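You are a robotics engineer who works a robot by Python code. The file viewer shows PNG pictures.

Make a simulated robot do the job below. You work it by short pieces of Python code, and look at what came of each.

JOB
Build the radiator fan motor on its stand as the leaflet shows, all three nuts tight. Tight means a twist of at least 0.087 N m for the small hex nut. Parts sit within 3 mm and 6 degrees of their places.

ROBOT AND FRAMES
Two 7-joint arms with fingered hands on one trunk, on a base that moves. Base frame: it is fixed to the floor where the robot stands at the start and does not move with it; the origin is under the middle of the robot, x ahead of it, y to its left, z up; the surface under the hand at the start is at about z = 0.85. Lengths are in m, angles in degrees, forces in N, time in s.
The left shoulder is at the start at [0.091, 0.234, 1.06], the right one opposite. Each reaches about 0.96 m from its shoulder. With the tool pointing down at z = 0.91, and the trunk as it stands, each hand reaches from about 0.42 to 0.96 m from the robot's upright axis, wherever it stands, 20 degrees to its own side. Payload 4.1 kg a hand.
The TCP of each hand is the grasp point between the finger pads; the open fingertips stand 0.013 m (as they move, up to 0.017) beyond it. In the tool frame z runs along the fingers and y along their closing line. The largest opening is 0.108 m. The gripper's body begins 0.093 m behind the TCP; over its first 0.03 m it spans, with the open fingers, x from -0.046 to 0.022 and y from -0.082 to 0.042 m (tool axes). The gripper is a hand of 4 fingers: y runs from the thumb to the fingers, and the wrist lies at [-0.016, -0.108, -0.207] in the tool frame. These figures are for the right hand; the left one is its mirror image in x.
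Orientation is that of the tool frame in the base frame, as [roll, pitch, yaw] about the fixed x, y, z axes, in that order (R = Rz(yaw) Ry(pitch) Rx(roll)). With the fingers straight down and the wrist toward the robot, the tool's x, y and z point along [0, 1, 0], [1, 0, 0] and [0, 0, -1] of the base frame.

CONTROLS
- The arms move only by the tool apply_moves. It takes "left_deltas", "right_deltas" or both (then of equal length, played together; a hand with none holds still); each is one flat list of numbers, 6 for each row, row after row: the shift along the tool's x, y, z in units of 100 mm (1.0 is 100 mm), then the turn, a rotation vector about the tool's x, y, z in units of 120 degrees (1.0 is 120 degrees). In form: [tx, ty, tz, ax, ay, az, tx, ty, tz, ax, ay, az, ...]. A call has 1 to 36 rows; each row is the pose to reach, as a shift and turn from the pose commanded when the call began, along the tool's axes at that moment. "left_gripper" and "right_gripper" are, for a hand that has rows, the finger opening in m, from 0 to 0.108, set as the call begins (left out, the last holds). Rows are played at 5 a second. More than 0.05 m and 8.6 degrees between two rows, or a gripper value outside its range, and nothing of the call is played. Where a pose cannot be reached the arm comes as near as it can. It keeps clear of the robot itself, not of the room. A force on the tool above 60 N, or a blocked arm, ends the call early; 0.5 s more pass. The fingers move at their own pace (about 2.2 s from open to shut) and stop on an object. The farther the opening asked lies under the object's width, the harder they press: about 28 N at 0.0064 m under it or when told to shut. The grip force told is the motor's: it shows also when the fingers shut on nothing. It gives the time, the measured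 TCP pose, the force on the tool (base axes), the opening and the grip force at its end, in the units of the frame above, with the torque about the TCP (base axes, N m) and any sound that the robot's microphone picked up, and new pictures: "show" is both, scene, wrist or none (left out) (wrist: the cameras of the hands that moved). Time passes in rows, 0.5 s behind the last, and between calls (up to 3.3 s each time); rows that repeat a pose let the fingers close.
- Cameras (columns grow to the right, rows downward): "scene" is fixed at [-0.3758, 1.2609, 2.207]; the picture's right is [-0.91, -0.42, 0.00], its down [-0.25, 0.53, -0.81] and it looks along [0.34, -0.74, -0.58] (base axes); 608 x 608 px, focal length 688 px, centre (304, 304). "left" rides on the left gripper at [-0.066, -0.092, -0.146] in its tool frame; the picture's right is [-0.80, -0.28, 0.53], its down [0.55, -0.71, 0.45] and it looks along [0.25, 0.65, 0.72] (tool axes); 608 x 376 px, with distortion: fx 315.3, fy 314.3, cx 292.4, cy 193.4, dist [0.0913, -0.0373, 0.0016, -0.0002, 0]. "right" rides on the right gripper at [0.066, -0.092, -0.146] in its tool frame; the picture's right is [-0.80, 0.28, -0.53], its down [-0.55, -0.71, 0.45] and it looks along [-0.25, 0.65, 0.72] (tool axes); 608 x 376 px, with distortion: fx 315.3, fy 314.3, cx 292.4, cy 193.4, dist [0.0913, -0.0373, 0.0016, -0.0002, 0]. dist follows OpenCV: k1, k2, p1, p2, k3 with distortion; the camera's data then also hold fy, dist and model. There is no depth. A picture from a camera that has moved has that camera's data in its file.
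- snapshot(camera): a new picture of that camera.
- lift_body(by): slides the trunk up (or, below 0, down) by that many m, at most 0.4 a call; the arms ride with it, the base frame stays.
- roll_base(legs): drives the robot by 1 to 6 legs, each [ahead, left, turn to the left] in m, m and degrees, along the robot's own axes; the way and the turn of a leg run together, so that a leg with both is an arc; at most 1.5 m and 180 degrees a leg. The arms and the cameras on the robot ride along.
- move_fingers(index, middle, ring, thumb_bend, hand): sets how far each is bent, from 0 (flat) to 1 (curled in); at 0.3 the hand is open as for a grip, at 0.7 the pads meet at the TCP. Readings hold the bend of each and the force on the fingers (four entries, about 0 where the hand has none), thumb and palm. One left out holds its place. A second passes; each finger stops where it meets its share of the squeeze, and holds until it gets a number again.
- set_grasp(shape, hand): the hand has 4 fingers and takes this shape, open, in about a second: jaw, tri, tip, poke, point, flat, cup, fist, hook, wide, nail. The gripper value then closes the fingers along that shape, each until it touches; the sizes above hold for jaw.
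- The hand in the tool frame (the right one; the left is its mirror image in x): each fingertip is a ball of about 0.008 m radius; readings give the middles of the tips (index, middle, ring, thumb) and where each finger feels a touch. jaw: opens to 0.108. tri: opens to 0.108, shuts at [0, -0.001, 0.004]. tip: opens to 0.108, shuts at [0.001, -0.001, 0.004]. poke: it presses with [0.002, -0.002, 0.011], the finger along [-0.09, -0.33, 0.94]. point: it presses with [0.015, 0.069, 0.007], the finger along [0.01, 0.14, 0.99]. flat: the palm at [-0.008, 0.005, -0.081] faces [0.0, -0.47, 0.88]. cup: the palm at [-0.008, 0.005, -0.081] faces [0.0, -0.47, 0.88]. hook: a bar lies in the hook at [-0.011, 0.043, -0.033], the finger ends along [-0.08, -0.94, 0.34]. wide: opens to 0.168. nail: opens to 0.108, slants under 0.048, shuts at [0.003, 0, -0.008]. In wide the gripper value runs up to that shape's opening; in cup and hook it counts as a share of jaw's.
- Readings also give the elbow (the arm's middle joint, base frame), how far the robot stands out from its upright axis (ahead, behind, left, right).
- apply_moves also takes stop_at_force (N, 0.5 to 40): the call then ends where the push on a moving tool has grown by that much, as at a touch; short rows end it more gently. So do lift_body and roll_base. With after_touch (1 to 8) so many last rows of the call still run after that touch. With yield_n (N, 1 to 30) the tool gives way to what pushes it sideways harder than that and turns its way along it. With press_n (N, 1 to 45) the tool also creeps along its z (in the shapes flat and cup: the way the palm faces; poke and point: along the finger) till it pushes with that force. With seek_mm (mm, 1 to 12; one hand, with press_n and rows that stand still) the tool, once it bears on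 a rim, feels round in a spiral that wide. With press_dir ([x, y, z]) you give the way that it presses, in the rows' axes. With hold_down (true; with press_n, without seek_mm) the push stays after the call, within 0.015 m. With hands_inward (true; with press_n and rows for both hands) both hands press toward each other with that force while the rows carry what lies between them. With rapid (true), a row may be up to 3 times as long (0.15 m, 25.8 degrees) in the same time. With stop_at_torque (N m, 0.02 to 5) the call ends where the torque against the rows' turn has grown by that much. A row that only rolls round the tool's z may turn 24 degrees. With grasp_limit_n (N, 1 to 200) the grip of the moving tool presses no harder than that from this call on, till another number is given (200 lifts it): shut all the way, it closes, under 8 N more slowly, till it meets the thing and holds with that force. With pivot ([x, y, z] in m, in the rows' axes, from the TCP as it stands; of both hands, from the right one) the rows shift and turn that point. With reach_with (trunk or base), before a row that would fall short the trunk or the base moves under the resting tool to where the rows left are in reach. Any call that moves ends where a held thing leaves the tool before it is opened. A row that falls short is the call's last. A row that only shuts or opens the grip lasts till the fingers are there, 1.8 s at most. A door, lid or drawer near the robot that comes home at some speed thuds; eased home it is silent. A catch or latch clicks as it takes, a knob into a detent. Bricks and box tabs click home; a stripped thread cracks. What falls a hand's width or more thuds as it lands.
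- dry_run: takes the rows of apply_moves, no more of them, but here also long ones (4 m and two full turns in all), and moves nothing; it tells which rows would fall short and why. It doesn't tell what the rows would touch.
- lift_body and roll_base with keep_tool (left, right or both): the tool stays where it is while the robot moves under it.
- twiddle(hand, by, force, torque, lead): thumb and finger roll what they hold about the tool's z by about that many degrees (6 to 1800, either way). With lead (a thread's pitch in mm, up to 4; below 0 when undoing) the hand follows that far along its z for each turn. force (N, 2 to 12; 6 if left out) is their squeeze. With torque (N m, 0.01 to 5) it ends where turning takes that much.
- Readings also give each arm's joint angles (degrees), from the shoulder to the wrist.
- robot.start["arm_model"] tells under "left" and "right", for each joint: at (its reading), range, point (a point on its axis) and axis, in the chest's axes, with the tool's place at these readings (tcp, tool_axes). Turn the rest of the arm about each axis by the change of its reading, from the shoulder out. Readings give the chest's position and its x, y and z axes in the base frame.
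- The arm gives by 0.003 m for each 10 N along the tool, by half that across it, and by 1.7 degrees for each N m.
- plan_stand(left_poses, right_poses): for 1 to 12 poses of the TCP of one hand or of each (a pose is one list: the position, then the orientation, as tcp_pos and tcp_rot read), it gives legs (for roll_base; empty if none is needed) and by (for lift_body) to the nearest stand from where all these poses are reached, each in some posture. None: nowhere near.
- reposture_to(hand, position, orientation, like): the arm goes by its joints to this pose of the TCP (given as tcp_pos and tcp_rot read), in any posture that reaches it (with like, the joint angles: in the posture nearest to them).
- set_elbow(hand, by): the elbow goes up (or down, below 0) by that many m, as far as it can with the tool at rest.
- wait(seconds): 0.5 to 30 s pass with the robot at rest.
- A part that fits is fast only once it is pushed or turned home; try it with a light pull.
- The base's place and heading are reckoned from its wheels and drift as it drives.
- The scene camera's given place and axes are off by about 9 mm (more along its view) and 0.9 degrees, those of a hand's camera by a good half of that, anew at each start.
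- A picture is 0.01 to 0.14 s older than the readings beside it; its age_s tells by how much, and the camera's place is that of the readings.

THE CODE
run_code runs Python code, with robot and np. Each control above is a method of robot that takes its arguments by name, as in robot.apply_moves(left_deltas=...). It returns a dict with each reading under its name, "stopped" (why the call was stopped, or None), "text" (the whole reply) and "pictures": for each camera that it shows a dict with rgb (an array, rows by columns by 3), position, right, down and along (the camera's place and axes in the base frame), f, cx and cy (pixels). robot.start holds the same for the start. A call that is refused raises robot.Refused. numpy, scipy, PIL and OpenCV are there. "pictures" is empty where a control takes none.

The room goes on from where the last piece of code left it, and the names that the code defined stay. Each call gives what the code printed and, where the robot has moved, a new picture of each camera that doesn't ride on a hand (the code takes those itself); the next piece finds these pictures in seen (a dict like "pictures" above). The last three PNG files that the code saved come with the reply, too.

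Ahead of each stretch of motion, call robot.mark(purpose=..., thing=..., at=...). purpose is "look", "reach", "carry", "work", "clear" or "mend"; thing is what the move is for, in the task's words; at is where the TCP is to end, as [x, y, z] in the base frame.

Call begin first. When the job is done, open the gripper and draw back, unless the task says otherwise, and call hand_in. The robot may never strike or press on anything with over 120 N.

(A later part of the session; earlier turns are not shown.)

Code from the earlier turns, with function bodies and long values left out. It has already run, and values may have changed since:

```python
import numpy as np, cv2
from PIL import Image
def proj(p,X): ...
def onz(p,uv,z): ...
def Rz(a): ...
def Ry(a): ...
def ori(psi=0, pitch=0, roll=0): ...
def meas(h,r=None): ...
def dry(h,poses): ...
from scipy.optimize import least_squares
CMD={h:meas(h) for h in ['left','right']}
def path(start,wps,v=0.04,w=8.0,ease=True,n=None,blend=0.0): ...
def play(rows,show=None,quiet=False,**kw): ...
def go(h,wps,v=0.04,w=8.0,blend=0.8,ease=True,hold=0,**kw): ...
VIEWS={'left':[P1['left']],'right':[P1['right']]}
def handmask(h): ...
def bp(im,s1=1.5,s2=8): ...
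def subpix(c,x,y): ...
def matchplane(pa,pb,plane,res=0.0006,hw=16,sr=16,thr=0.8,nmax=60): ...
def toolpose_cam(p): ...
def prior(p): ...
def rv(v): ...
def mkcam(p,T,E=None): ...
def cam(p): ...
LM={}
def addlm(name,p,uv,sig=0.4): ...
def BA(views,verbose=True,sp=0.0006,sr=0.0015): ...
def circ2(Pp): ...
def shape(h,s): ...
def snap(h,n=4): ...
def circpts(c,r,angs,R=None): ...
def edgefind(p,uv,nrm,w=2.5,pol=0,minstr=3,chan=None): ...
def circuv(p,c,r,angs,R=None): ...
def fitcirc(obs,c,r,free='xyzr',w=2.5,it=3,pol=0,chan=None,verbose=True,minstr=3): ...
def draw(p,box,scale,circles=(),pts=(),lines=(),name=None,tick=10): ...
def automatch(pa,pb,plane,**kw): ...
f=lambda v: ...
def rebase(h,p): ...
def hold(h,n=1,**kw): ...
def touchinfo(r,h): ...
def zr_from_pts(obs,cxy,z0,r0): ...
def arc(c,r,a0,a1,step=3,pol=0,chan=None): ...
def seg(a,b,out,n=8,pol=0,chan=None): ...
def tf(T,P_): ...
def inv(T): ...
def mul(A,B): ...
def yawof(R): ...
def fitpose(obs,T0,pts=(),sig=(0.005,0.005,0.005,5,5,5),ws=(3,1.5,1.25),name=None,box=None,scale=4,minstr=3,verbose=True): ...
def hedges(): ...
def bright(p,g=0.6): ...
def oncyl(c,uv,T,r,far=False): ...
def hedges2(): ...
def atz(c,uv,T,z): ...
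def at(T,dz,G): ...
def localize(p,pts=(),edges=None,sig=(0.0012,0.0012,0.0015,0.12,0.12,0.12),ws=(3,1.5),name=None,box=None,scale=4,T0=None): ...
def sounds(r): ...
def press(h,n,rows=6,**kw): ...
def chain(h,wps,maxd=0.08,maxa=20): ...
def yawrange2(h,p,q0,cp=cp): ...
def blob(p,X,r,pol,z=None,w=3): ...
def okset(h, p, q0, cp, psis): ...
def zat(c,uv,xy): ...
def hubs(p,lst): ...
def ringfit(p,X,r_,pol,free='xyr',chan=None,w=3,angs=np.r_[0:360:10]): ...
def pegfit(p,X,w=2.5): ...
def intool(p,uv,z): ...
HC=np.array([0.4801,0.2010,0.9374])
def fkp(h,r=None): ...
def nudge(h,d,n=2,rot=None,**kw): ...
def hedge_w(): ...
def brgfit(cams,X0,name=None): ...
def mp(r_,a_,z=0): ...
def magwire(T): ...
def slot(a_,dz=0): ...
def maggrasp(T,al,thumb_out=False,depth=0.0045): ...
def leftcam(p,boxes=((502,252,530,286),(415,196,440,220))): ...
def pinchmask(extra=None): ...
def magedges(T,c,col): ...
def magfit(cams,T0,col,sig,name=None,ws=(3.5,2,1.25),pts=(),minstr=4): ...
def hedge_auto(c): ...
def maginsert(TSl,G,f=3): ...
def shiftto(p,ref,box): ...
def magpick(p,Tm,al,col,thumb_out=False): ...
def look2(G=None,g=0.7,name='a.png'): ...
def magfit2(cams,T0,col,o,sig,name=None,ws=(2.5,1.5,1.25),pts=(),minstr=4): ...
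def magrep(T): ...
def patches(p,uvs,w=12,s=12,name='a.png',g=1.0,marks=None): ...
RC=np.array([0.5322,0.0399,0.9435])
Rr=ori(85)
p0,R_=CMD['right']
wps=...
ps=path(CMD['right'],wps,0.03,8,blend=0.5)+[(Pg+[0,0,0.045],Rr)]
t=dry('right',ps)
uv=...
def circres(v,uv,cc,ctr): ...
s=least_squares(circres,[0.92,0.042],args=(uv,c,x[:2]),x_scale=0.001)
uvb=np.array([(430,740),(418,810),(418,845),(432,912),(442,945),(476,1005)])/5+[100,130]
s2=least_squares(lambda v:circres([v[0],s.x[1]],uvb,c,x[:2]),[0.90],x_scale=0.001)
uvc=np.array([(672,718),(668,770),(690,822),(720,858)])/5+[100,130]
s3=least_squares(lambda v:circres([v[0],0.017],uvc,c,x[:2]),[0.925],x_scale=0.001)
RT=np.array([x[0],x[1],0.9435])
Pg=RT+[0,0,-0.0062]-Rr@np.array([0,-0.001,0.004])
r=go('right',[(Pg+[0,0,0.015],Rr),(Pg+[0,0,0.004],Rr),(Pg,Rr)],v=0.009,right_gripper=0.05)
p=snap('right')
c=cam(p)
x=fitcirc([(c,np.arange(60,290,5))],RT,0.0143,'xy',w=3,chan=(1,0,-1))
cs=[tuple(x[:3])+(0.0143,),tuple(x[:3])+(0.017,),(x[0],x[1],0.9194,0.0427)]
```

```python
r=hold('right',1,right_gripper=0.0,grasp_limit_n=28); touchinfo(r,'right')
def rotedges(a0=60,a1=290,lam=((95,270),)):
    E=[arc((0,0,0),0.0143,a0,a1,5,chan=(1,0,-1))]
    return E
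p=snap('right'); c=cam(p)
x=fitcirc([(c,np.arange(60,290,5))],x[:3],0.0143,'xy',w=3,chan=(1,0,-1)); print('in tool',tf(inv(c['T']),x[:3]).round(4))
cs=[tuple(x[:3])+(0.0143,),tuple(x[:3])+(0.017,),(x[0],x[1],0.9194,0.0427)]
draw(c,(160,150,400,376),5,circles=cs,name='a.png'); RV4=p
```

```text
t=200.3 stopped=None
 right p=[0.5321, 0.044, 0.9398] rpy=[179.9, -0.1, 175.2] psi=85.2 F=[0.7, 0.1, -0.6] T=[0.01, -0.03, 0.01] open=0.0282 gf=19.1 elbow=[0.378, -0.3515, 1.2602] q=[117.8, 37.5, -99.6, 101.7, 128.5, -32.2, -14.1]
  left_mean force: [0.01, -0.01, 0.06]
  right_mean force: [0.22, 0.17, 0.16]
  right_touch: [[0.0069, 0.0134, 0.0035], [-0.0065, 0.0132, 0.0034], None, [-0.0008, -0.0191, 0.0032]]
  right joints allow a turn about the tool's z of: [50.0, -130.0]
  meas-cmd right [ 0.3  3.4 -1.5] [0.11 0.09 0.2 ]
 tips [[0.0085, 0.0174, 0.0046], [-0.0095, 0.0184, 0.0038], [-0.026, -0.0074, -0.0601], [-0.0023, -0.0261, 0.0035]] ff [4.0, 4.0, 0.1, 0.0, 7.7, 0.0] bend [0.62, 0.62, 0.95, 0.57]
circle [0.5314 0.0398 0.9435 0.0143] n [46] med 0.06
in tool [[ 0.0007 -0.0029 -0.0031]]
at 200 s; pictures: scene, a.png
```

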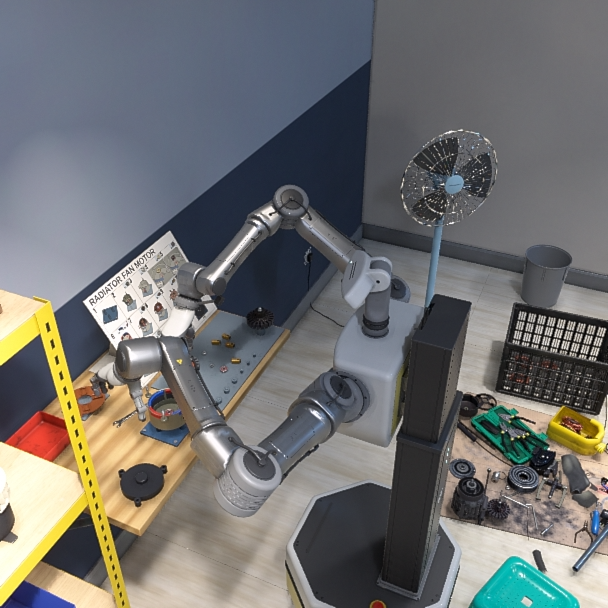

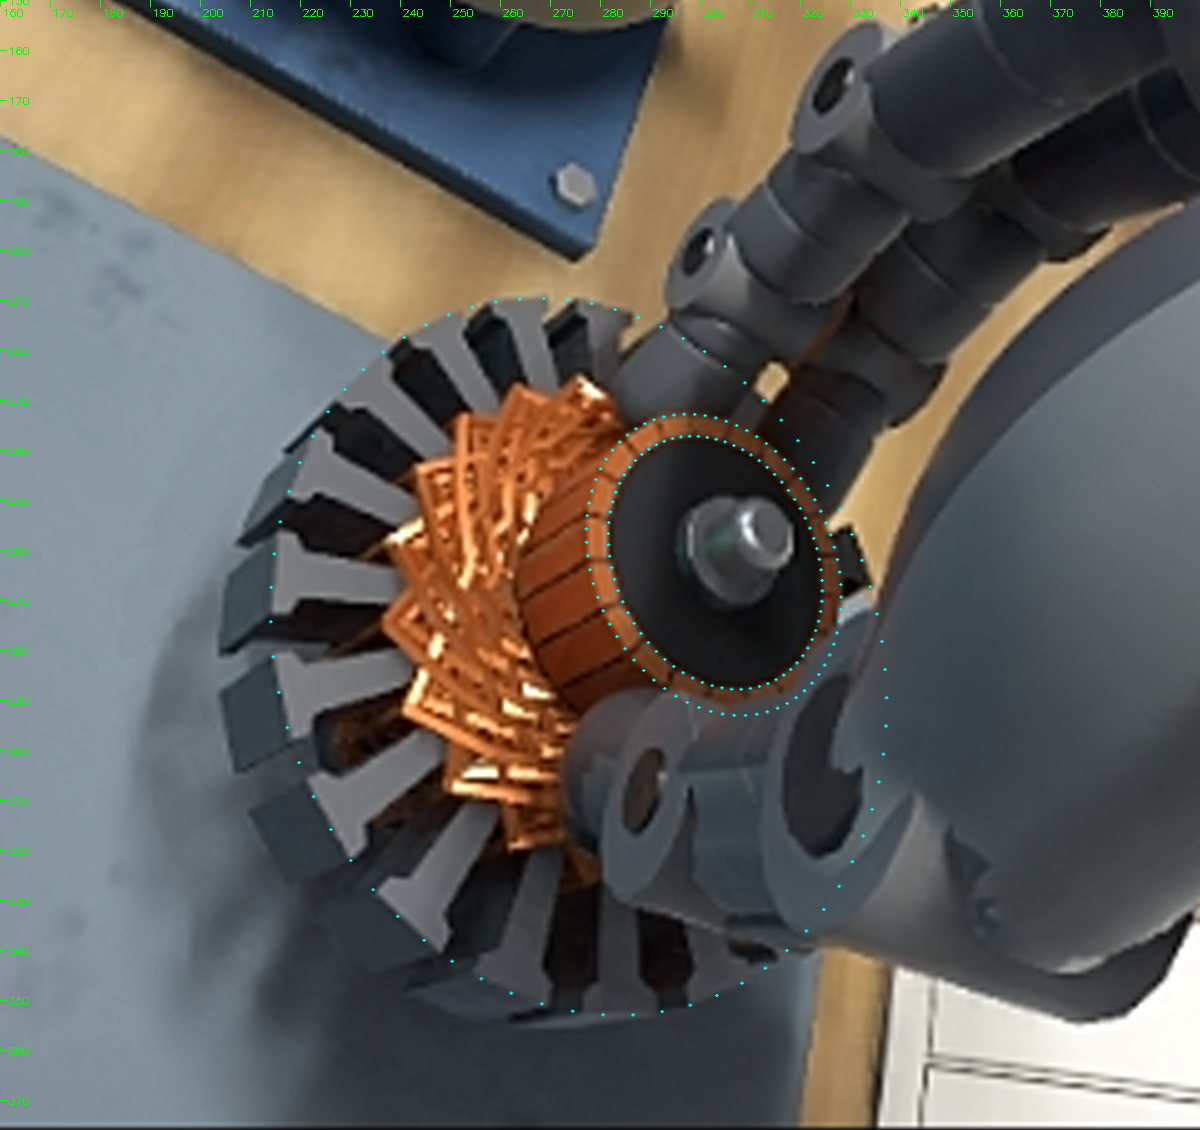

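```python
GR=mul(inv(c['T']),(x[:3].copy(),np.eye(3))); CMDoff=CMD['right'][0]-c['T'][0]
robot.mark(purpose='carry',thing='copper rotor',at=[float(HC[0]),float(HC[1]+0.003),0.953])
p0,R_=CMD['right']
ps=[(p0+[0,0,d],R_) for d in (0.0005,0.003,0.008,0.016,0.026,0.038,0.048,0.054,0.054)]
r=play({'right':ps}); touchinfo(r,'right')
p=snap('right'); c=cam(p); RV5=p
def rotE():
    lam=[]
    return [arc((0,0,0),0.0143,60,290,5,chan=(1,0,-1))]
def rotwire(T):
    return [tf(T,circpts((0,0,z),r_,np.arange(0,361,5))) for z,r_ in ((0,0.0143),(-0.0241,0.0427),(-0.0415,0.0427))]
Image.fromarray(np.hstack([draw(cam(RV4),(180,190,360,376),5,lines=rotwire(mul(cam(RV4)['T'],GR))),draw(c,(180,190,360,376),5,lines=rotwire(mul(c['T'],GR)))])).save('a.png')
```

```text
t=202.6 stopped=None
 right p=[0.5318, 0.0425, 0.9943] rpy=[179.9, -0.1, 175.2] psi=85.2 F=[-0.4, 0.6, -4.9] T=[-0.02, 0.0, 0.01] open=0.0222 gf=28.0 elbow=[0.3697, -0.3585, 1.2792] q=[119.9, 39.4, -95.1, 98.7, 132.1, -39.2, -15.3]
  right_touch: [[0.0097, 0.0128, 0.0039], [-0.0077, 0.0126, 0.0034], None, [0.0, -0.0187, 0.0028]]
  right joints allow a turn about the tool's z of: [50.0, -90.0]
  meas-cmd right [ 0.   1.9 -1. ] [0.11 0.09 0.2 ]
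 tips [[0.0106, 0.0182, 0.0045], [-0.0099, 0.0173, 0.0041], [-0.0282, -0.0046, -0.0716], [-0.0011, -0.024, 0.0022]] ff [12.7, 10.9, 0.1, 0.1, 23.8, 0.0] bend [0.63, 0.64, 1.0, 0.57]
at 203 s; pictures: scene, a.png
```

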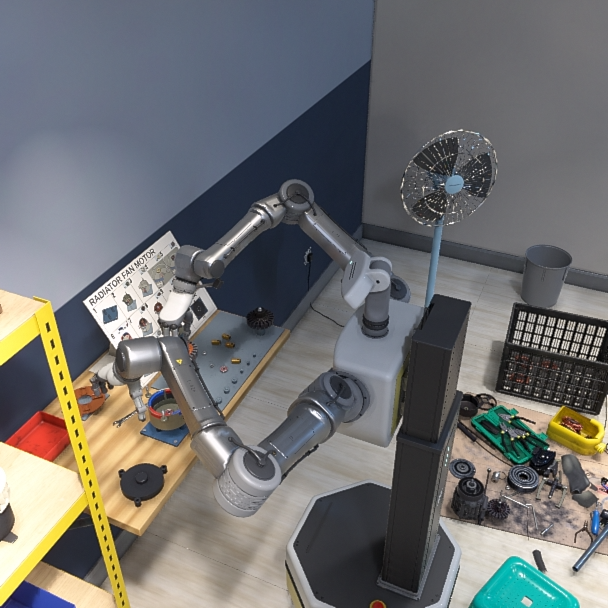

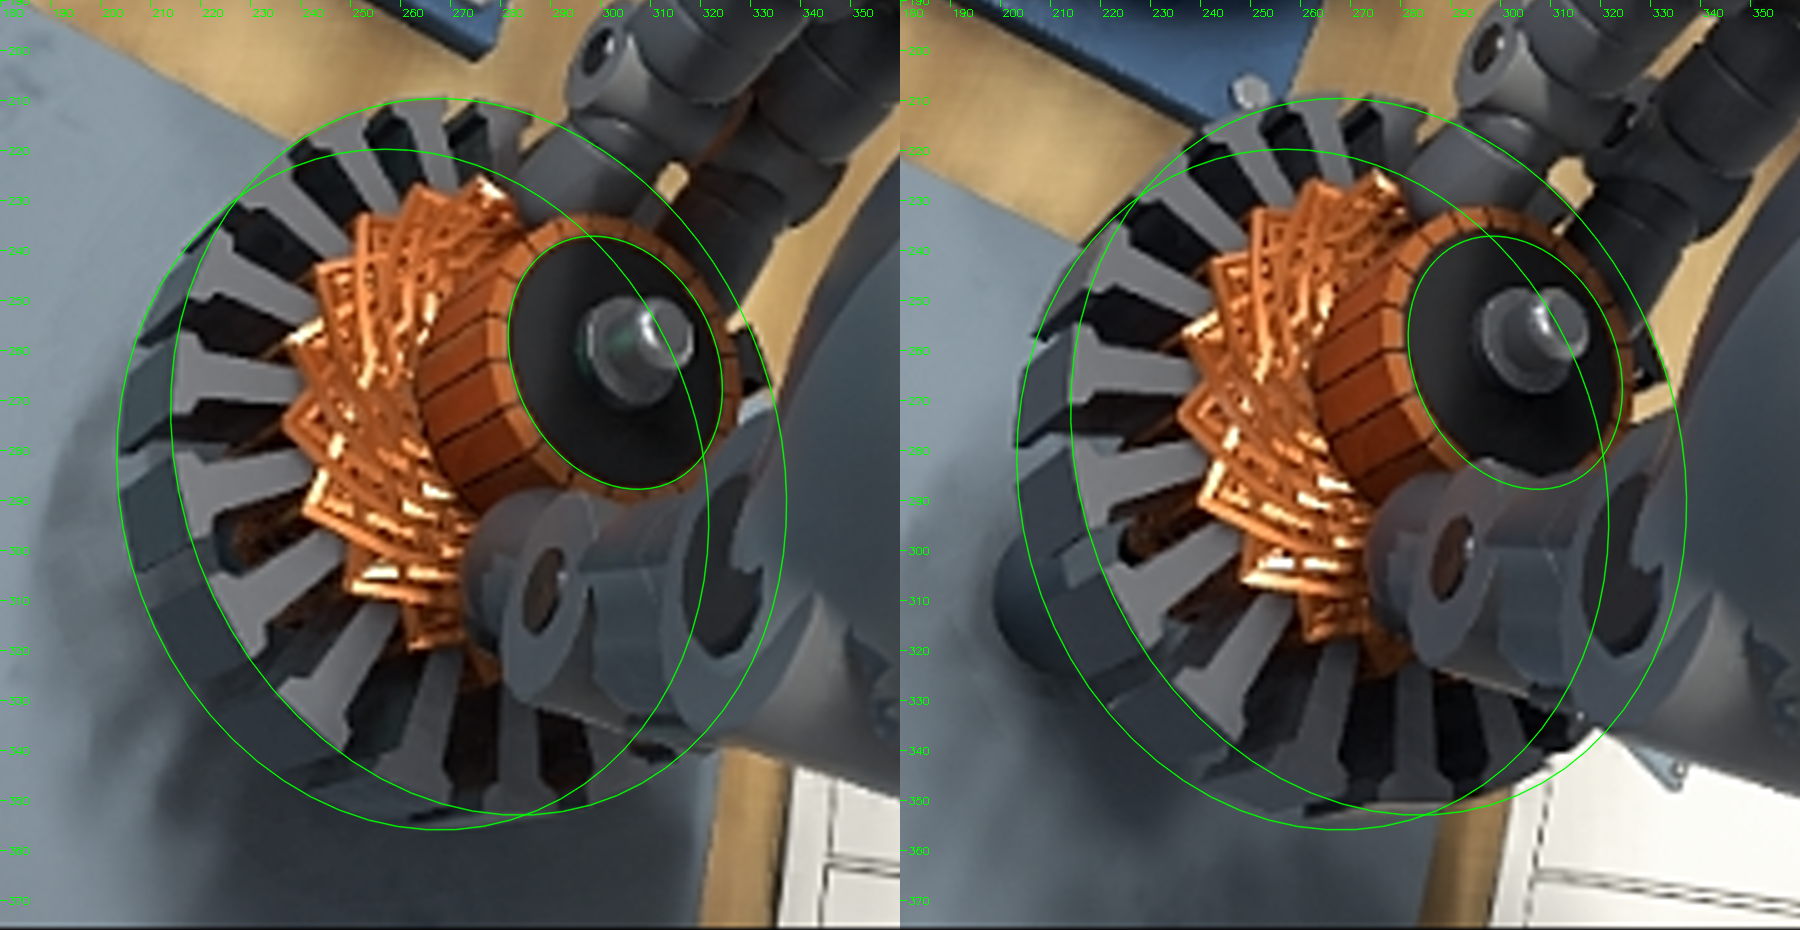

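```python
# feature model of the rotor from the picture taken on the holder
c4=cam(RV4); T4=mul(c4['T'],GR); g4=cv2.cvtColor(RV4['rgb'],cv2.COLOR_RGB2GRAY)
yy,xx=np.mgrid[0:376,0:608]; UV=np.c_[xx.ravel(),yy.ravel()].astype(float)
def ringmask(z,r0,r1,a0,a1):
    q=onz(c4,UV,T4[0][2]+z)-T4[0]; rr=np.hypot(q[:,0],q[:,1]); aa=np.degrees(np.arctan2(q[:,1],q[:,0]))%360
    return ((rr>r0)&(rr<r1)&(aa>a0)&(aa<a1)).reshape(376,608).astype(np.uint8)*255
F1=cv2.goodFeaturesToTrack(g4,40,0.03,4,mask=ringmask(-0.0241,0.038,0.0435,80,270))[:,0]
F2=cv2.goodFeaturesToTrack(g4,20,0.03,3,mask=ringmask(0,0.0138,0.0175,60,250))[:,0]
RF=np.vstack([F1,F2]); RX=np.vstack([onz(c4,F1,T4[0][2]-0.0241),onz(c4,F2,T4[0][2])])-T4[0]
def rottrack(p,c,T0):
    g=cv2.cvtColor(p['rgb'],cv2.COLOR_RGB2GRAY); u0=proj(c,tf(T0,RX)); out=[]
    G4=cv2.resize(g4,None,fx=4,fy=4,interpolation=cv2.INTER_CUBIC); Gn=cv2.resize(g,None,fx=4,fy=4,interpolation=cv2.INTER_CUBIC)
    for f,X,u in zip(RF,RX,u0):
        a=np.round((f+0.5)*4).astype(int); b=np.round((u+0.5)*4).astype(int)
        t=G4[a[1]-16:a[1]+16,a[0]-16:a[0]+16]; s=Gn[b[1]-32:b[1]+32,b[0]-32:b[0]+32]
        m=cv2.matchTemplate(s,t,cv2.TM_CCOEFF_NORMED); _,mx,_,l=cv2.minMaxLoc(m)
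        if mx>0.85: out.append((c,X,f+(b+np.array(l)-16-a)/4))
    return out
pts=rottrack(RV5,c,mul(c['T'],GR)); print(len(pts),len(RF))
T5=fitpose([(c,rotE())],mul(c['T'],GR),pts=pts,sig=(0.002,0.002,0.0005,3,3,3),ws=(1.5,1.25))
GR2=mul(inv(c['T']),T5); print(GR2[0].round(4))
TR=(np.r_[HC[:2],0.956],Rz(yawof(T5[1])))
Ph,Rh=at(TR,0.041,GR2); print(Ph.round(4))
p0,R_=CMD['right']
wps=[(p0+[0,0,0.03],R_),(np.r_[p0[0]-0.008,p0[1]+0.025,1.043],R_),(np.r_[Ph[0]+0.004,Ph[1]-0.012,1.043],Rh),(np.r_[Ph[:2],1.03],Rh),(Ph+[0,0,0.012],Rh)]
ps=path(CMD['right'],wps,0.028,8.0,blend=0.7)+[(Ph+[0,0,0.005],Rh),(Ph+[0,0,0.001],Rh),(Ph,Rh)]
t=dry('right',ps); print(len(ps),t[:60]); assert t.startswith('every row')
r=play({'right':ps}); touchinfo(r,'right')
p,pl,c,cl=look2()
```

```text
55 57
pose [0.5309 0.0402 0.9976] yaw 0.04 zaxis [0.07 0.35] n 154 med px 0.10 sd [0.06 0.08 0.15] [0.11 0.13 0.08]
[ 0.0015 -0.002  -0.0028]
[0.4817 0.2029 0.9942]
13 every row is in reach
right fingertips at the last pose, as 
t=205.7 stopped=None
 right p=[0.4831, 0.2041, 0.995] rpy=[179.5, -0.3, 175.2] psi=85.2 F=[0.4, 0.0, -3.9] T=[0.02, 0.03, 0.04] open=0.0222 gf=28.8 elbow=[0.3583, -0.2167, 1.288] q=[126.7, 19.1, -94.7, 86.7, 131.8, -34.8, -4.4]
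  right_touch: [[0.0084, 0.0132, 0.0037], [-0.0076, 0.0116, 0.0041], None, [-0.0008, -0.0184, 0.0028]]
  right joints allow a turn about the tool's z of: [20.0, -60.0]
  meas-cmd right [1.4 1.2 0.8] [0.02 0.19 0.02]
 tips [[0.0106, 0.0182, 0.0045], [-0.0099, 0.0173, 0.0041], [-0.0282, -0.0046, -0.0716], [-0.0011, -0.024, 0.0022]] ff [13.5, 11.7, 0.0, 0.1, 23.4, 0.0] bend [0.63, 0.64, 1.0, 0.57]
left shift [ 0.92 -0.07] [0.99, 0.95]
at 206 s; pictures: scene, a.png
```

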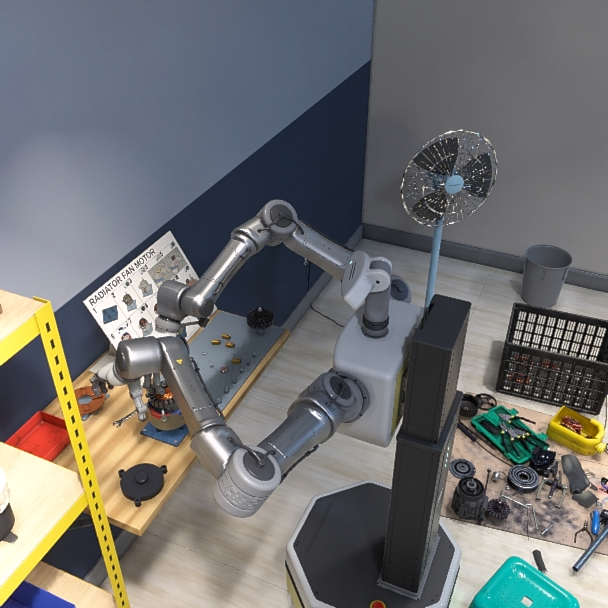

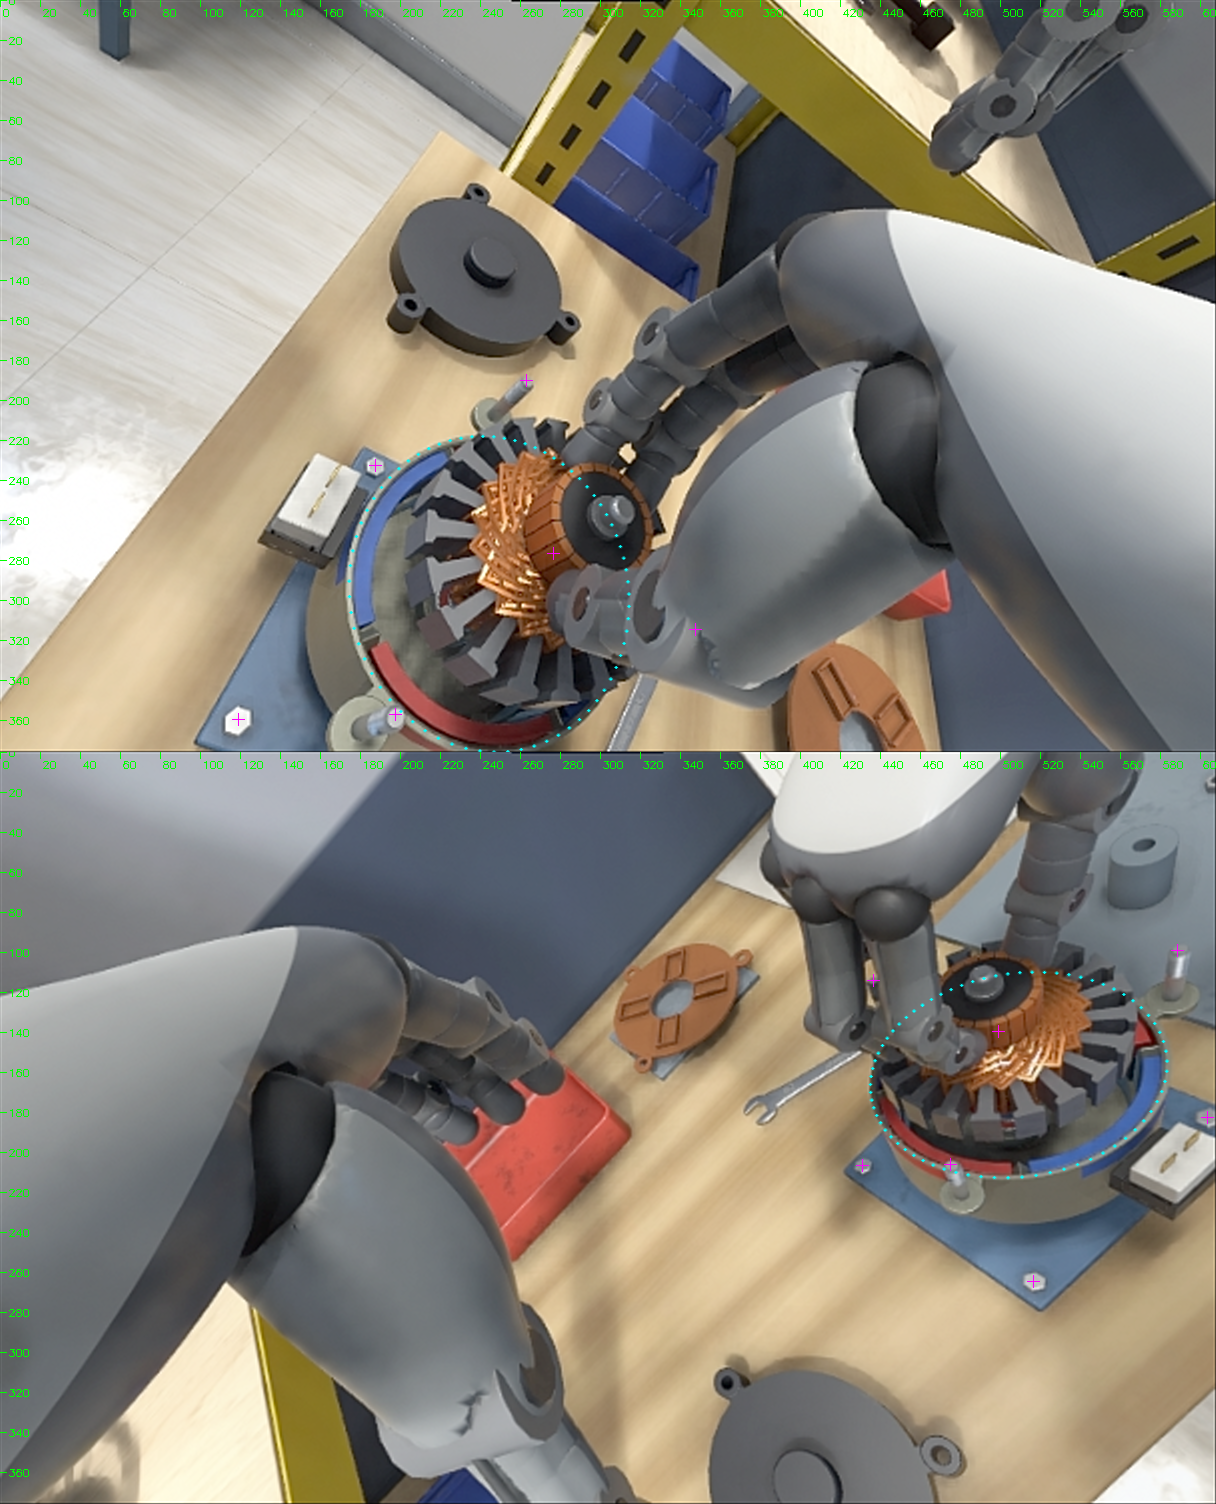

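```python
ks=['sR','sL','bFR','bFL']
patches(p,[proj(c,LM[k]['X'])[0] for k in ks]); print([proj(c,LM[k]['X'])[0].round(1) for k in ks])
patches(pl,[proj(cl,LM[k]['X'])[0] for k in ('sR','sL','bBL','bFL')],name='c.png'); print([proj(cl,LM[k]['X'])[0].round(1) for k in ('sR','sL','bBL','bFL')])
draw(cl,(420,85,608,235),8,lines=rotwire(mul(c['T'],GR2)),name='b.png');
```

```text
[array([197.5, 357.3]), array([263.2, 190.4]), array([119.4, 359.6]), array([187.6, 232.8])]
[array([588.8,  99. ]), array([475.5, 206.5]), array([431.4, 206.5]), array([516.6, 264.5])]
at 206 s; pictures: a.png, c.png, b.png
```

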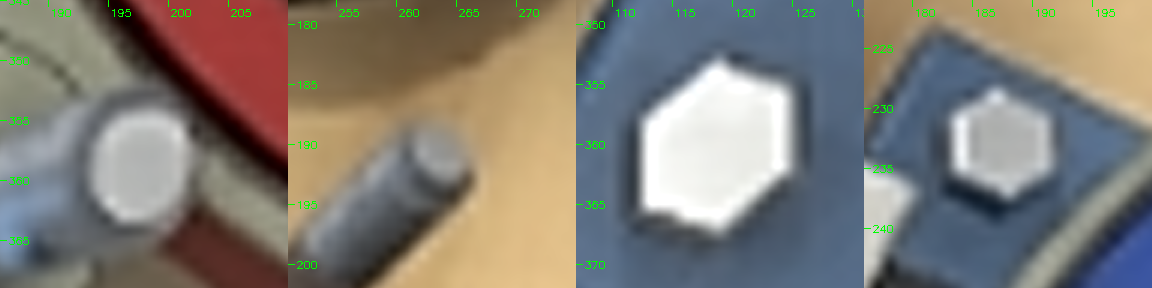

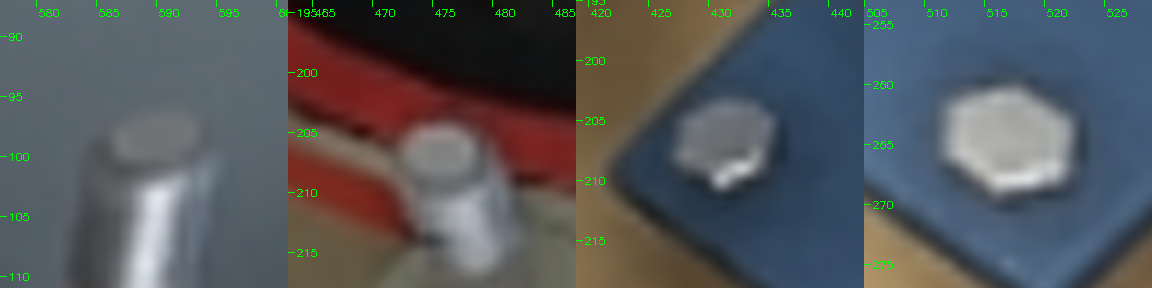

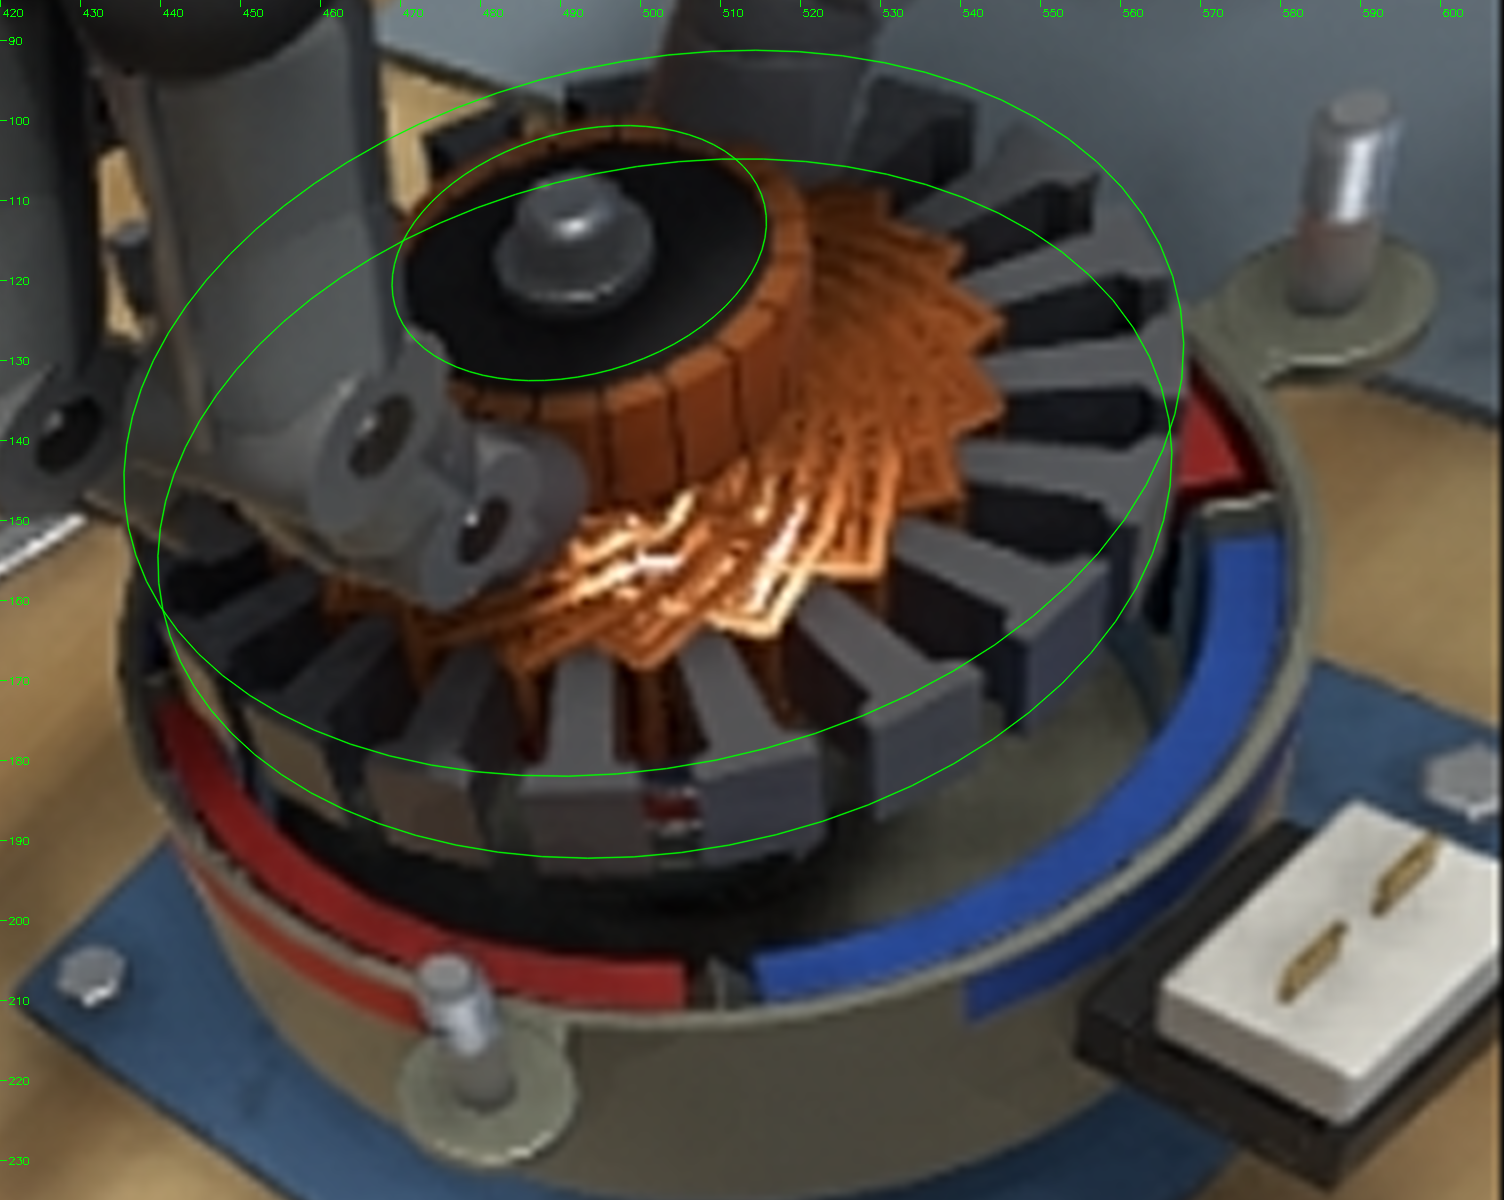

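```python
c=localize(p,pts=[('sR',(197.6,358.7)),('sL',(263.4,190.7)),('bFR',(118.7,360.0)),('bFL',(187.5,233.0))])
pts=rottrack(p,c,mul(c['T'],GR2)); print(len(pts))
Ta=fitpose([(c,[arc((0,0,0),0.0143,60,250,5,chan=(1,0,-1))])],mul(c['T'],GR2),pts=pts,sig=(0.001,0.001,0.0005,2,2,2),ws=(1.5,1.25))
Tb=fitpose([(c,[arc((0,0,0),0.0143,60,250,5,chan=(1,0,-1))]),(cl,[arc((0,0,0),0.0143,100,400,5,chan=(1,0,-1))])],Ta,pts=pts,sig=(0.002,0.002,0.002,2,2,2),ws=(3,1.5,1.25))
for T in (Ta,Tb): print('top',((T[0]-HC)*1000).round(1),'shaft',((tf(T,np.array([0,0,-0.075]))[0]-HC)*1000).round(1))
draw(cl,(420,85,608,235),8,lines=rotwire(Tb),name='b.png');
pl0=VIEWS['left'][-2]; cl0=leftcam(pl0); xb=fitcirc([(cl0,np.arange(0,360,8))],np.r_[HC[:2],0.8984],0.0092,'xyr',chan=(-1,0.5,0.5)); print((xb[:2]-HC[:2])*1000)
```

```text
localize d [-0.1  0.6 -0.5] [-0.04 -0.1   0.01] res [[-0.2, -0.1], [0.0, -0.0], [0.2, 0.2], [-0.0, -0.0]]
51
pose [0.4808 0.202  0.9976] yaw 0.22 zaxis [0.09 0.04] n 141 med px 0.10 sd [0.06 0.08 0.15] [0.11 0.13 0.08]
pose [0.481  0.2024 0.9969] yaw 0.35 zaxis [ 0.2  -0.07] n 198 med px 0.19 sd [0.04 0.04 0.07] [0.11 0.13 0.07]
top [ 0.7  1.  60.2] shaft [  0.6   1.  -14.8]
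top [ 0.9  1.4 59.5] shaft [  0.6   1.5 -15.5]
left shift [ 0.87 -0.07] [1.0, 0.98]
circle [0.4802 0.2006 0.8984 0.009 ] n [45] med 0.05
[ 0.12163271 -0.37072445]
at 206 s; pictures: b.png
```

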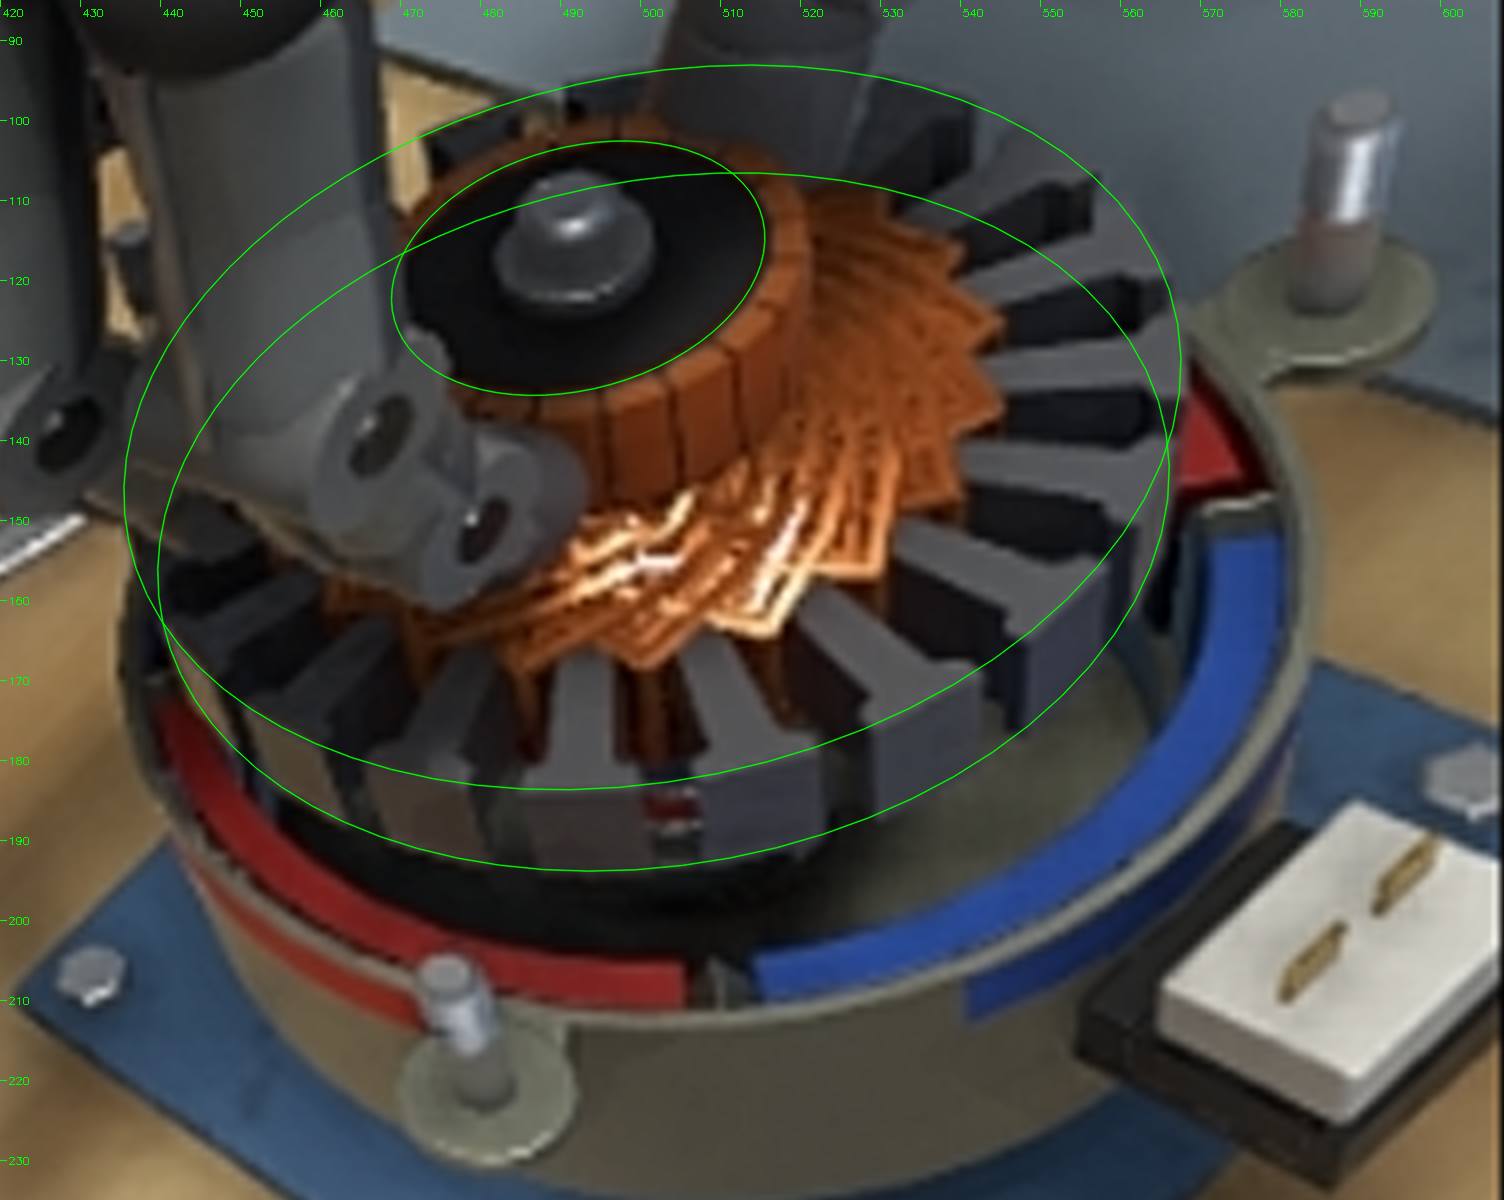

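```python
def rotmeas(Tg,name='b.png'):
    p=snap('right'); pl=snap('left'); c=cam(p); cl=leftcam(pl,boxes=((502,252,530,286),(415,196,436,220)))
    T0=mul(c['T'],GR2); pts=rottrack(p,c,T0)
    Ta=fitpose([(c,[arc((0,0,0),0.0143,60,250,5,chan=(1,0,-1))])],T0,pts=pts,sig=(0.001,0.001,0.0005,2,2,2),ws=(1.5,1.25))
    x=fitcirc([(cl,np.arange(110,400,5))],Tg,0.0143,'xy',w=3,chan=(1,0,-1))
    print('right',((Ta[0]-HC)*1000).round(1),'left',((x[:3]-HC)*1000).round(1))
    draw(cl,(420,85,608,235),8,lines=rotwire((x[:3],Ta[1])),name=name); return p,pl,c,cl,Ta,x
p0,R_=CMD['right']; f0=fkp('right'); top0=Tb[0].copy()
ps=[(p0+np.array([-0.0007,-0.0014,0])*min(1,k)+[0,0,-d],R_) for k,d in ((1,0.003),(1,0.007),(1,0.0105),(1,0.012))]
r=play({'right':ps},stop_at_force=4)
df=fkp('right')-f0; print('fk',(df*1000).round(1))
p,pl,c,cl,Ta,x=rotmeas(top0+df)
```

```text
t=207.0 stopped=None
 right p=[0.4816, 0.2029, 0.9803] rpy=[179.5, -0.4, 175.2] psi=85.2 F=[-0.2, -1.1, -4.3] T=[0.04, -0.02, 0.0] open=0.0223 gf=27.6 elbow=[0.3605, -0.218, 1.2838] q=[126.3, 19.0, -95.7, 88.1, 130.9, -32.9, -3.6]
  right_touch: [[0.0085, 0.0132, 0.0042], [-0.0064, 0.013, 0.0054], None, [0.0003, -0.0187, 0.0034]]
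  right joints allow a turn about the tool's z of: [20.0, -70.0]
  meas-cmd right [ 0.6  1.4 -1.9] [0.03 0.29 0.02]
fk [ -1.6  -1.2 -12.2]
left shift [ 0.91 -0.03] [0.99, 0.95]
pose [0.4795 0.2002 0.9846] yaw 0.91 zaxis [1.1 0.1] n 145 med px 0.12 sd [0.06 0.08 0.15] [0.11 0.12 0.07]
circle [0.4789 0.2008 0.9847 0.0143] n [54] med 0.25
right [-0.6 -0.8 47.2] left [-1.2 -0.2 47.3]
at 207 s; pictures: scene, b.png
```

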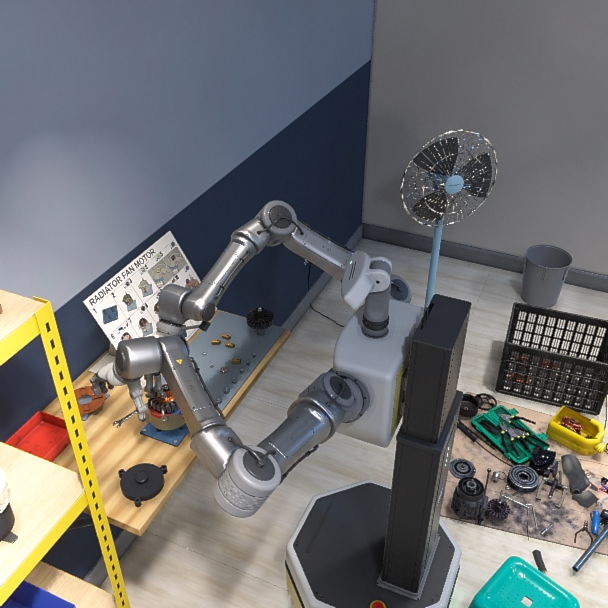

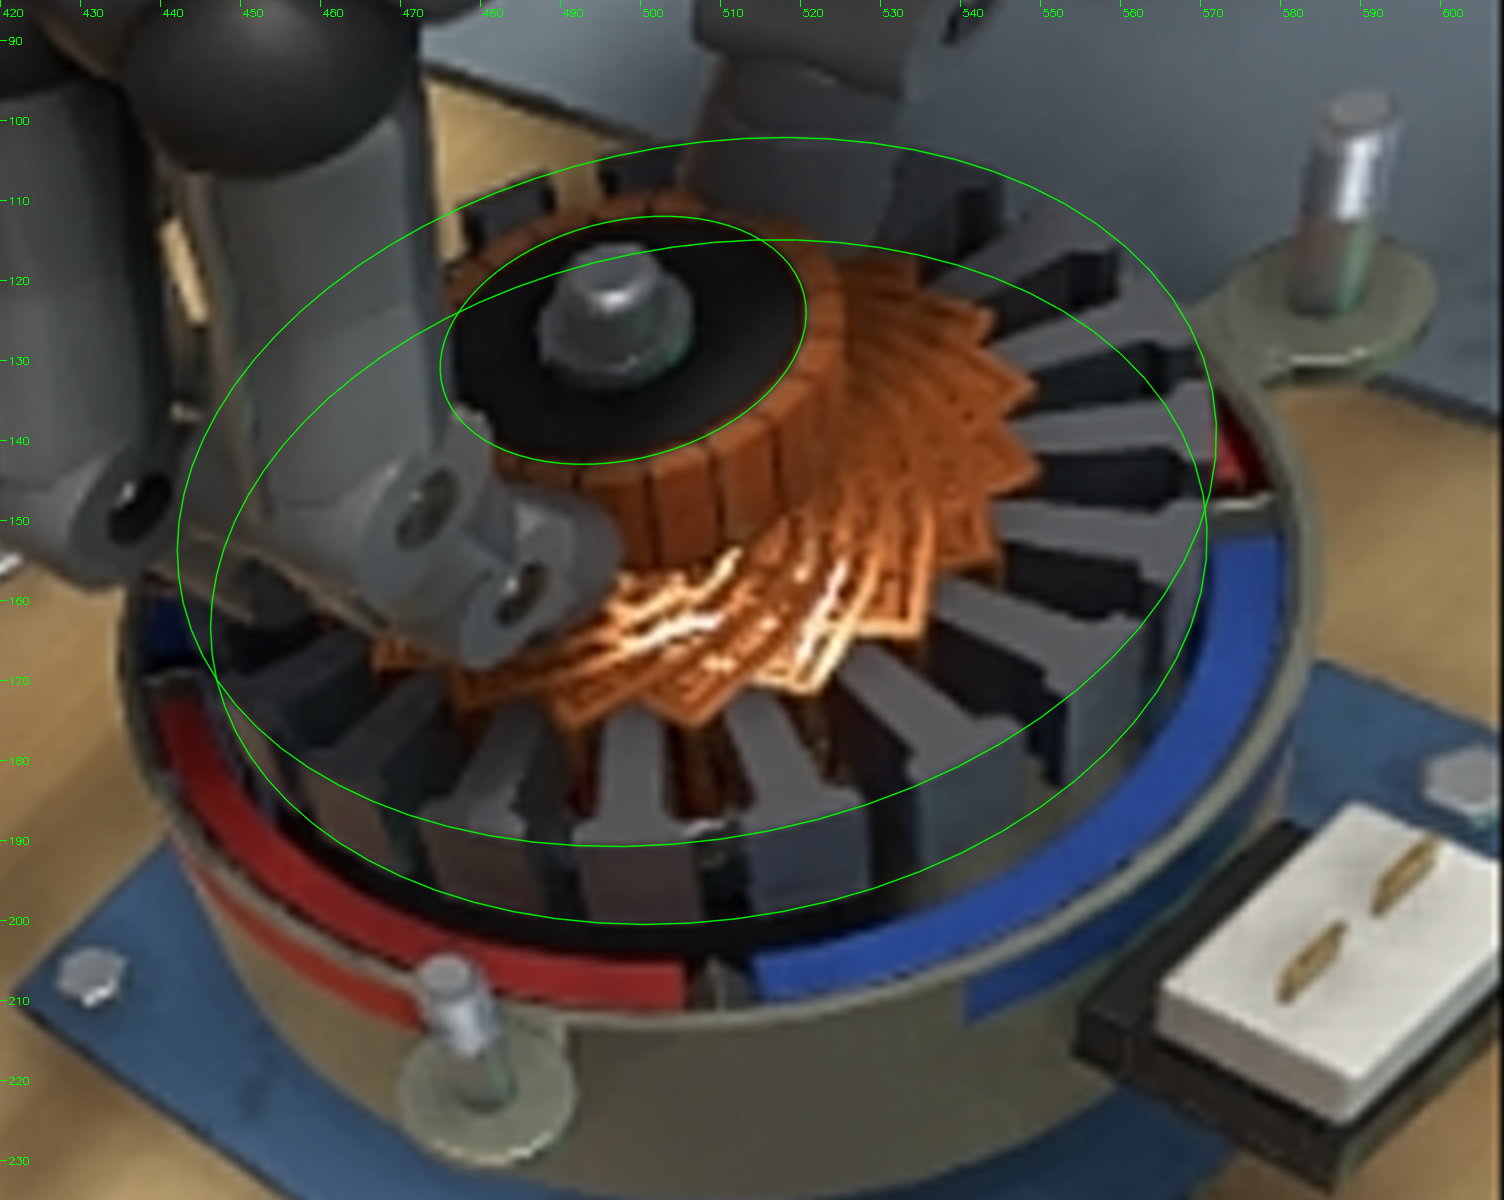

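```python
p0,R_=CMD['right']; f0=fkp('right'); top0=x[:3].copy()
R1_=Ry(-0.9)@R_
ps=[(p0+[0.0011,0.0001,-0.001],R1_),(p0+[0.0011,0.0001,-0.003],R1_)]
r=play({'right':ps},stop_at_force=4)
df=fkp('right')-f0; print('fk',(df*1000).round(1))
p,pl,c,cl,Ta,x=rotmeas(top0+df)
```

```text
t=207.9 stopped=None
 right p=[0.4821, 0.2026, 0.9789] rpy=[179.1, 0.6, 175.2] psi=85.2 F=[0.0, 0.4, -3.9] T=[-0.02, 0.02, -0.04] open=0.0222 gf=28.0 elbow=[0.3554, -0.2139, 1.2858] q=[126.7, 19.0, -96.6, 88.9, 130.1, -31.3, -3.1]
  right_touch: [[0.0089, 0.0132, 0.0034], [-0.0062, 0.0129, 0.0058], None, [-0.0001, -0.0189, 0.0024]]
  right joints allow a turn about the tool's z of: [20.0, -70.0]
  meas-cmd right [-0.   1.  -0.3] [0.34 0.16 0.02]
fk [ 1.3  0.4 -2.6]
left shift [ 1.03 -0.03] [0.99, 0.95]
pose [0.4803 0.2001 0.9824] yaw 1.09 zaxis [ 0.3  -0.25] n 143 med px 0.13 sd [0.06 0.08 0.14] [0.11 0.13 0.08]
circle [0.4799 0.2013 0.9821 0.0143] n [53] med 0.19
right [ 0.2 -0.9 45. ] left [-0.2  0.3 44.7]
at 208 s; pictures: scene, b.png
```

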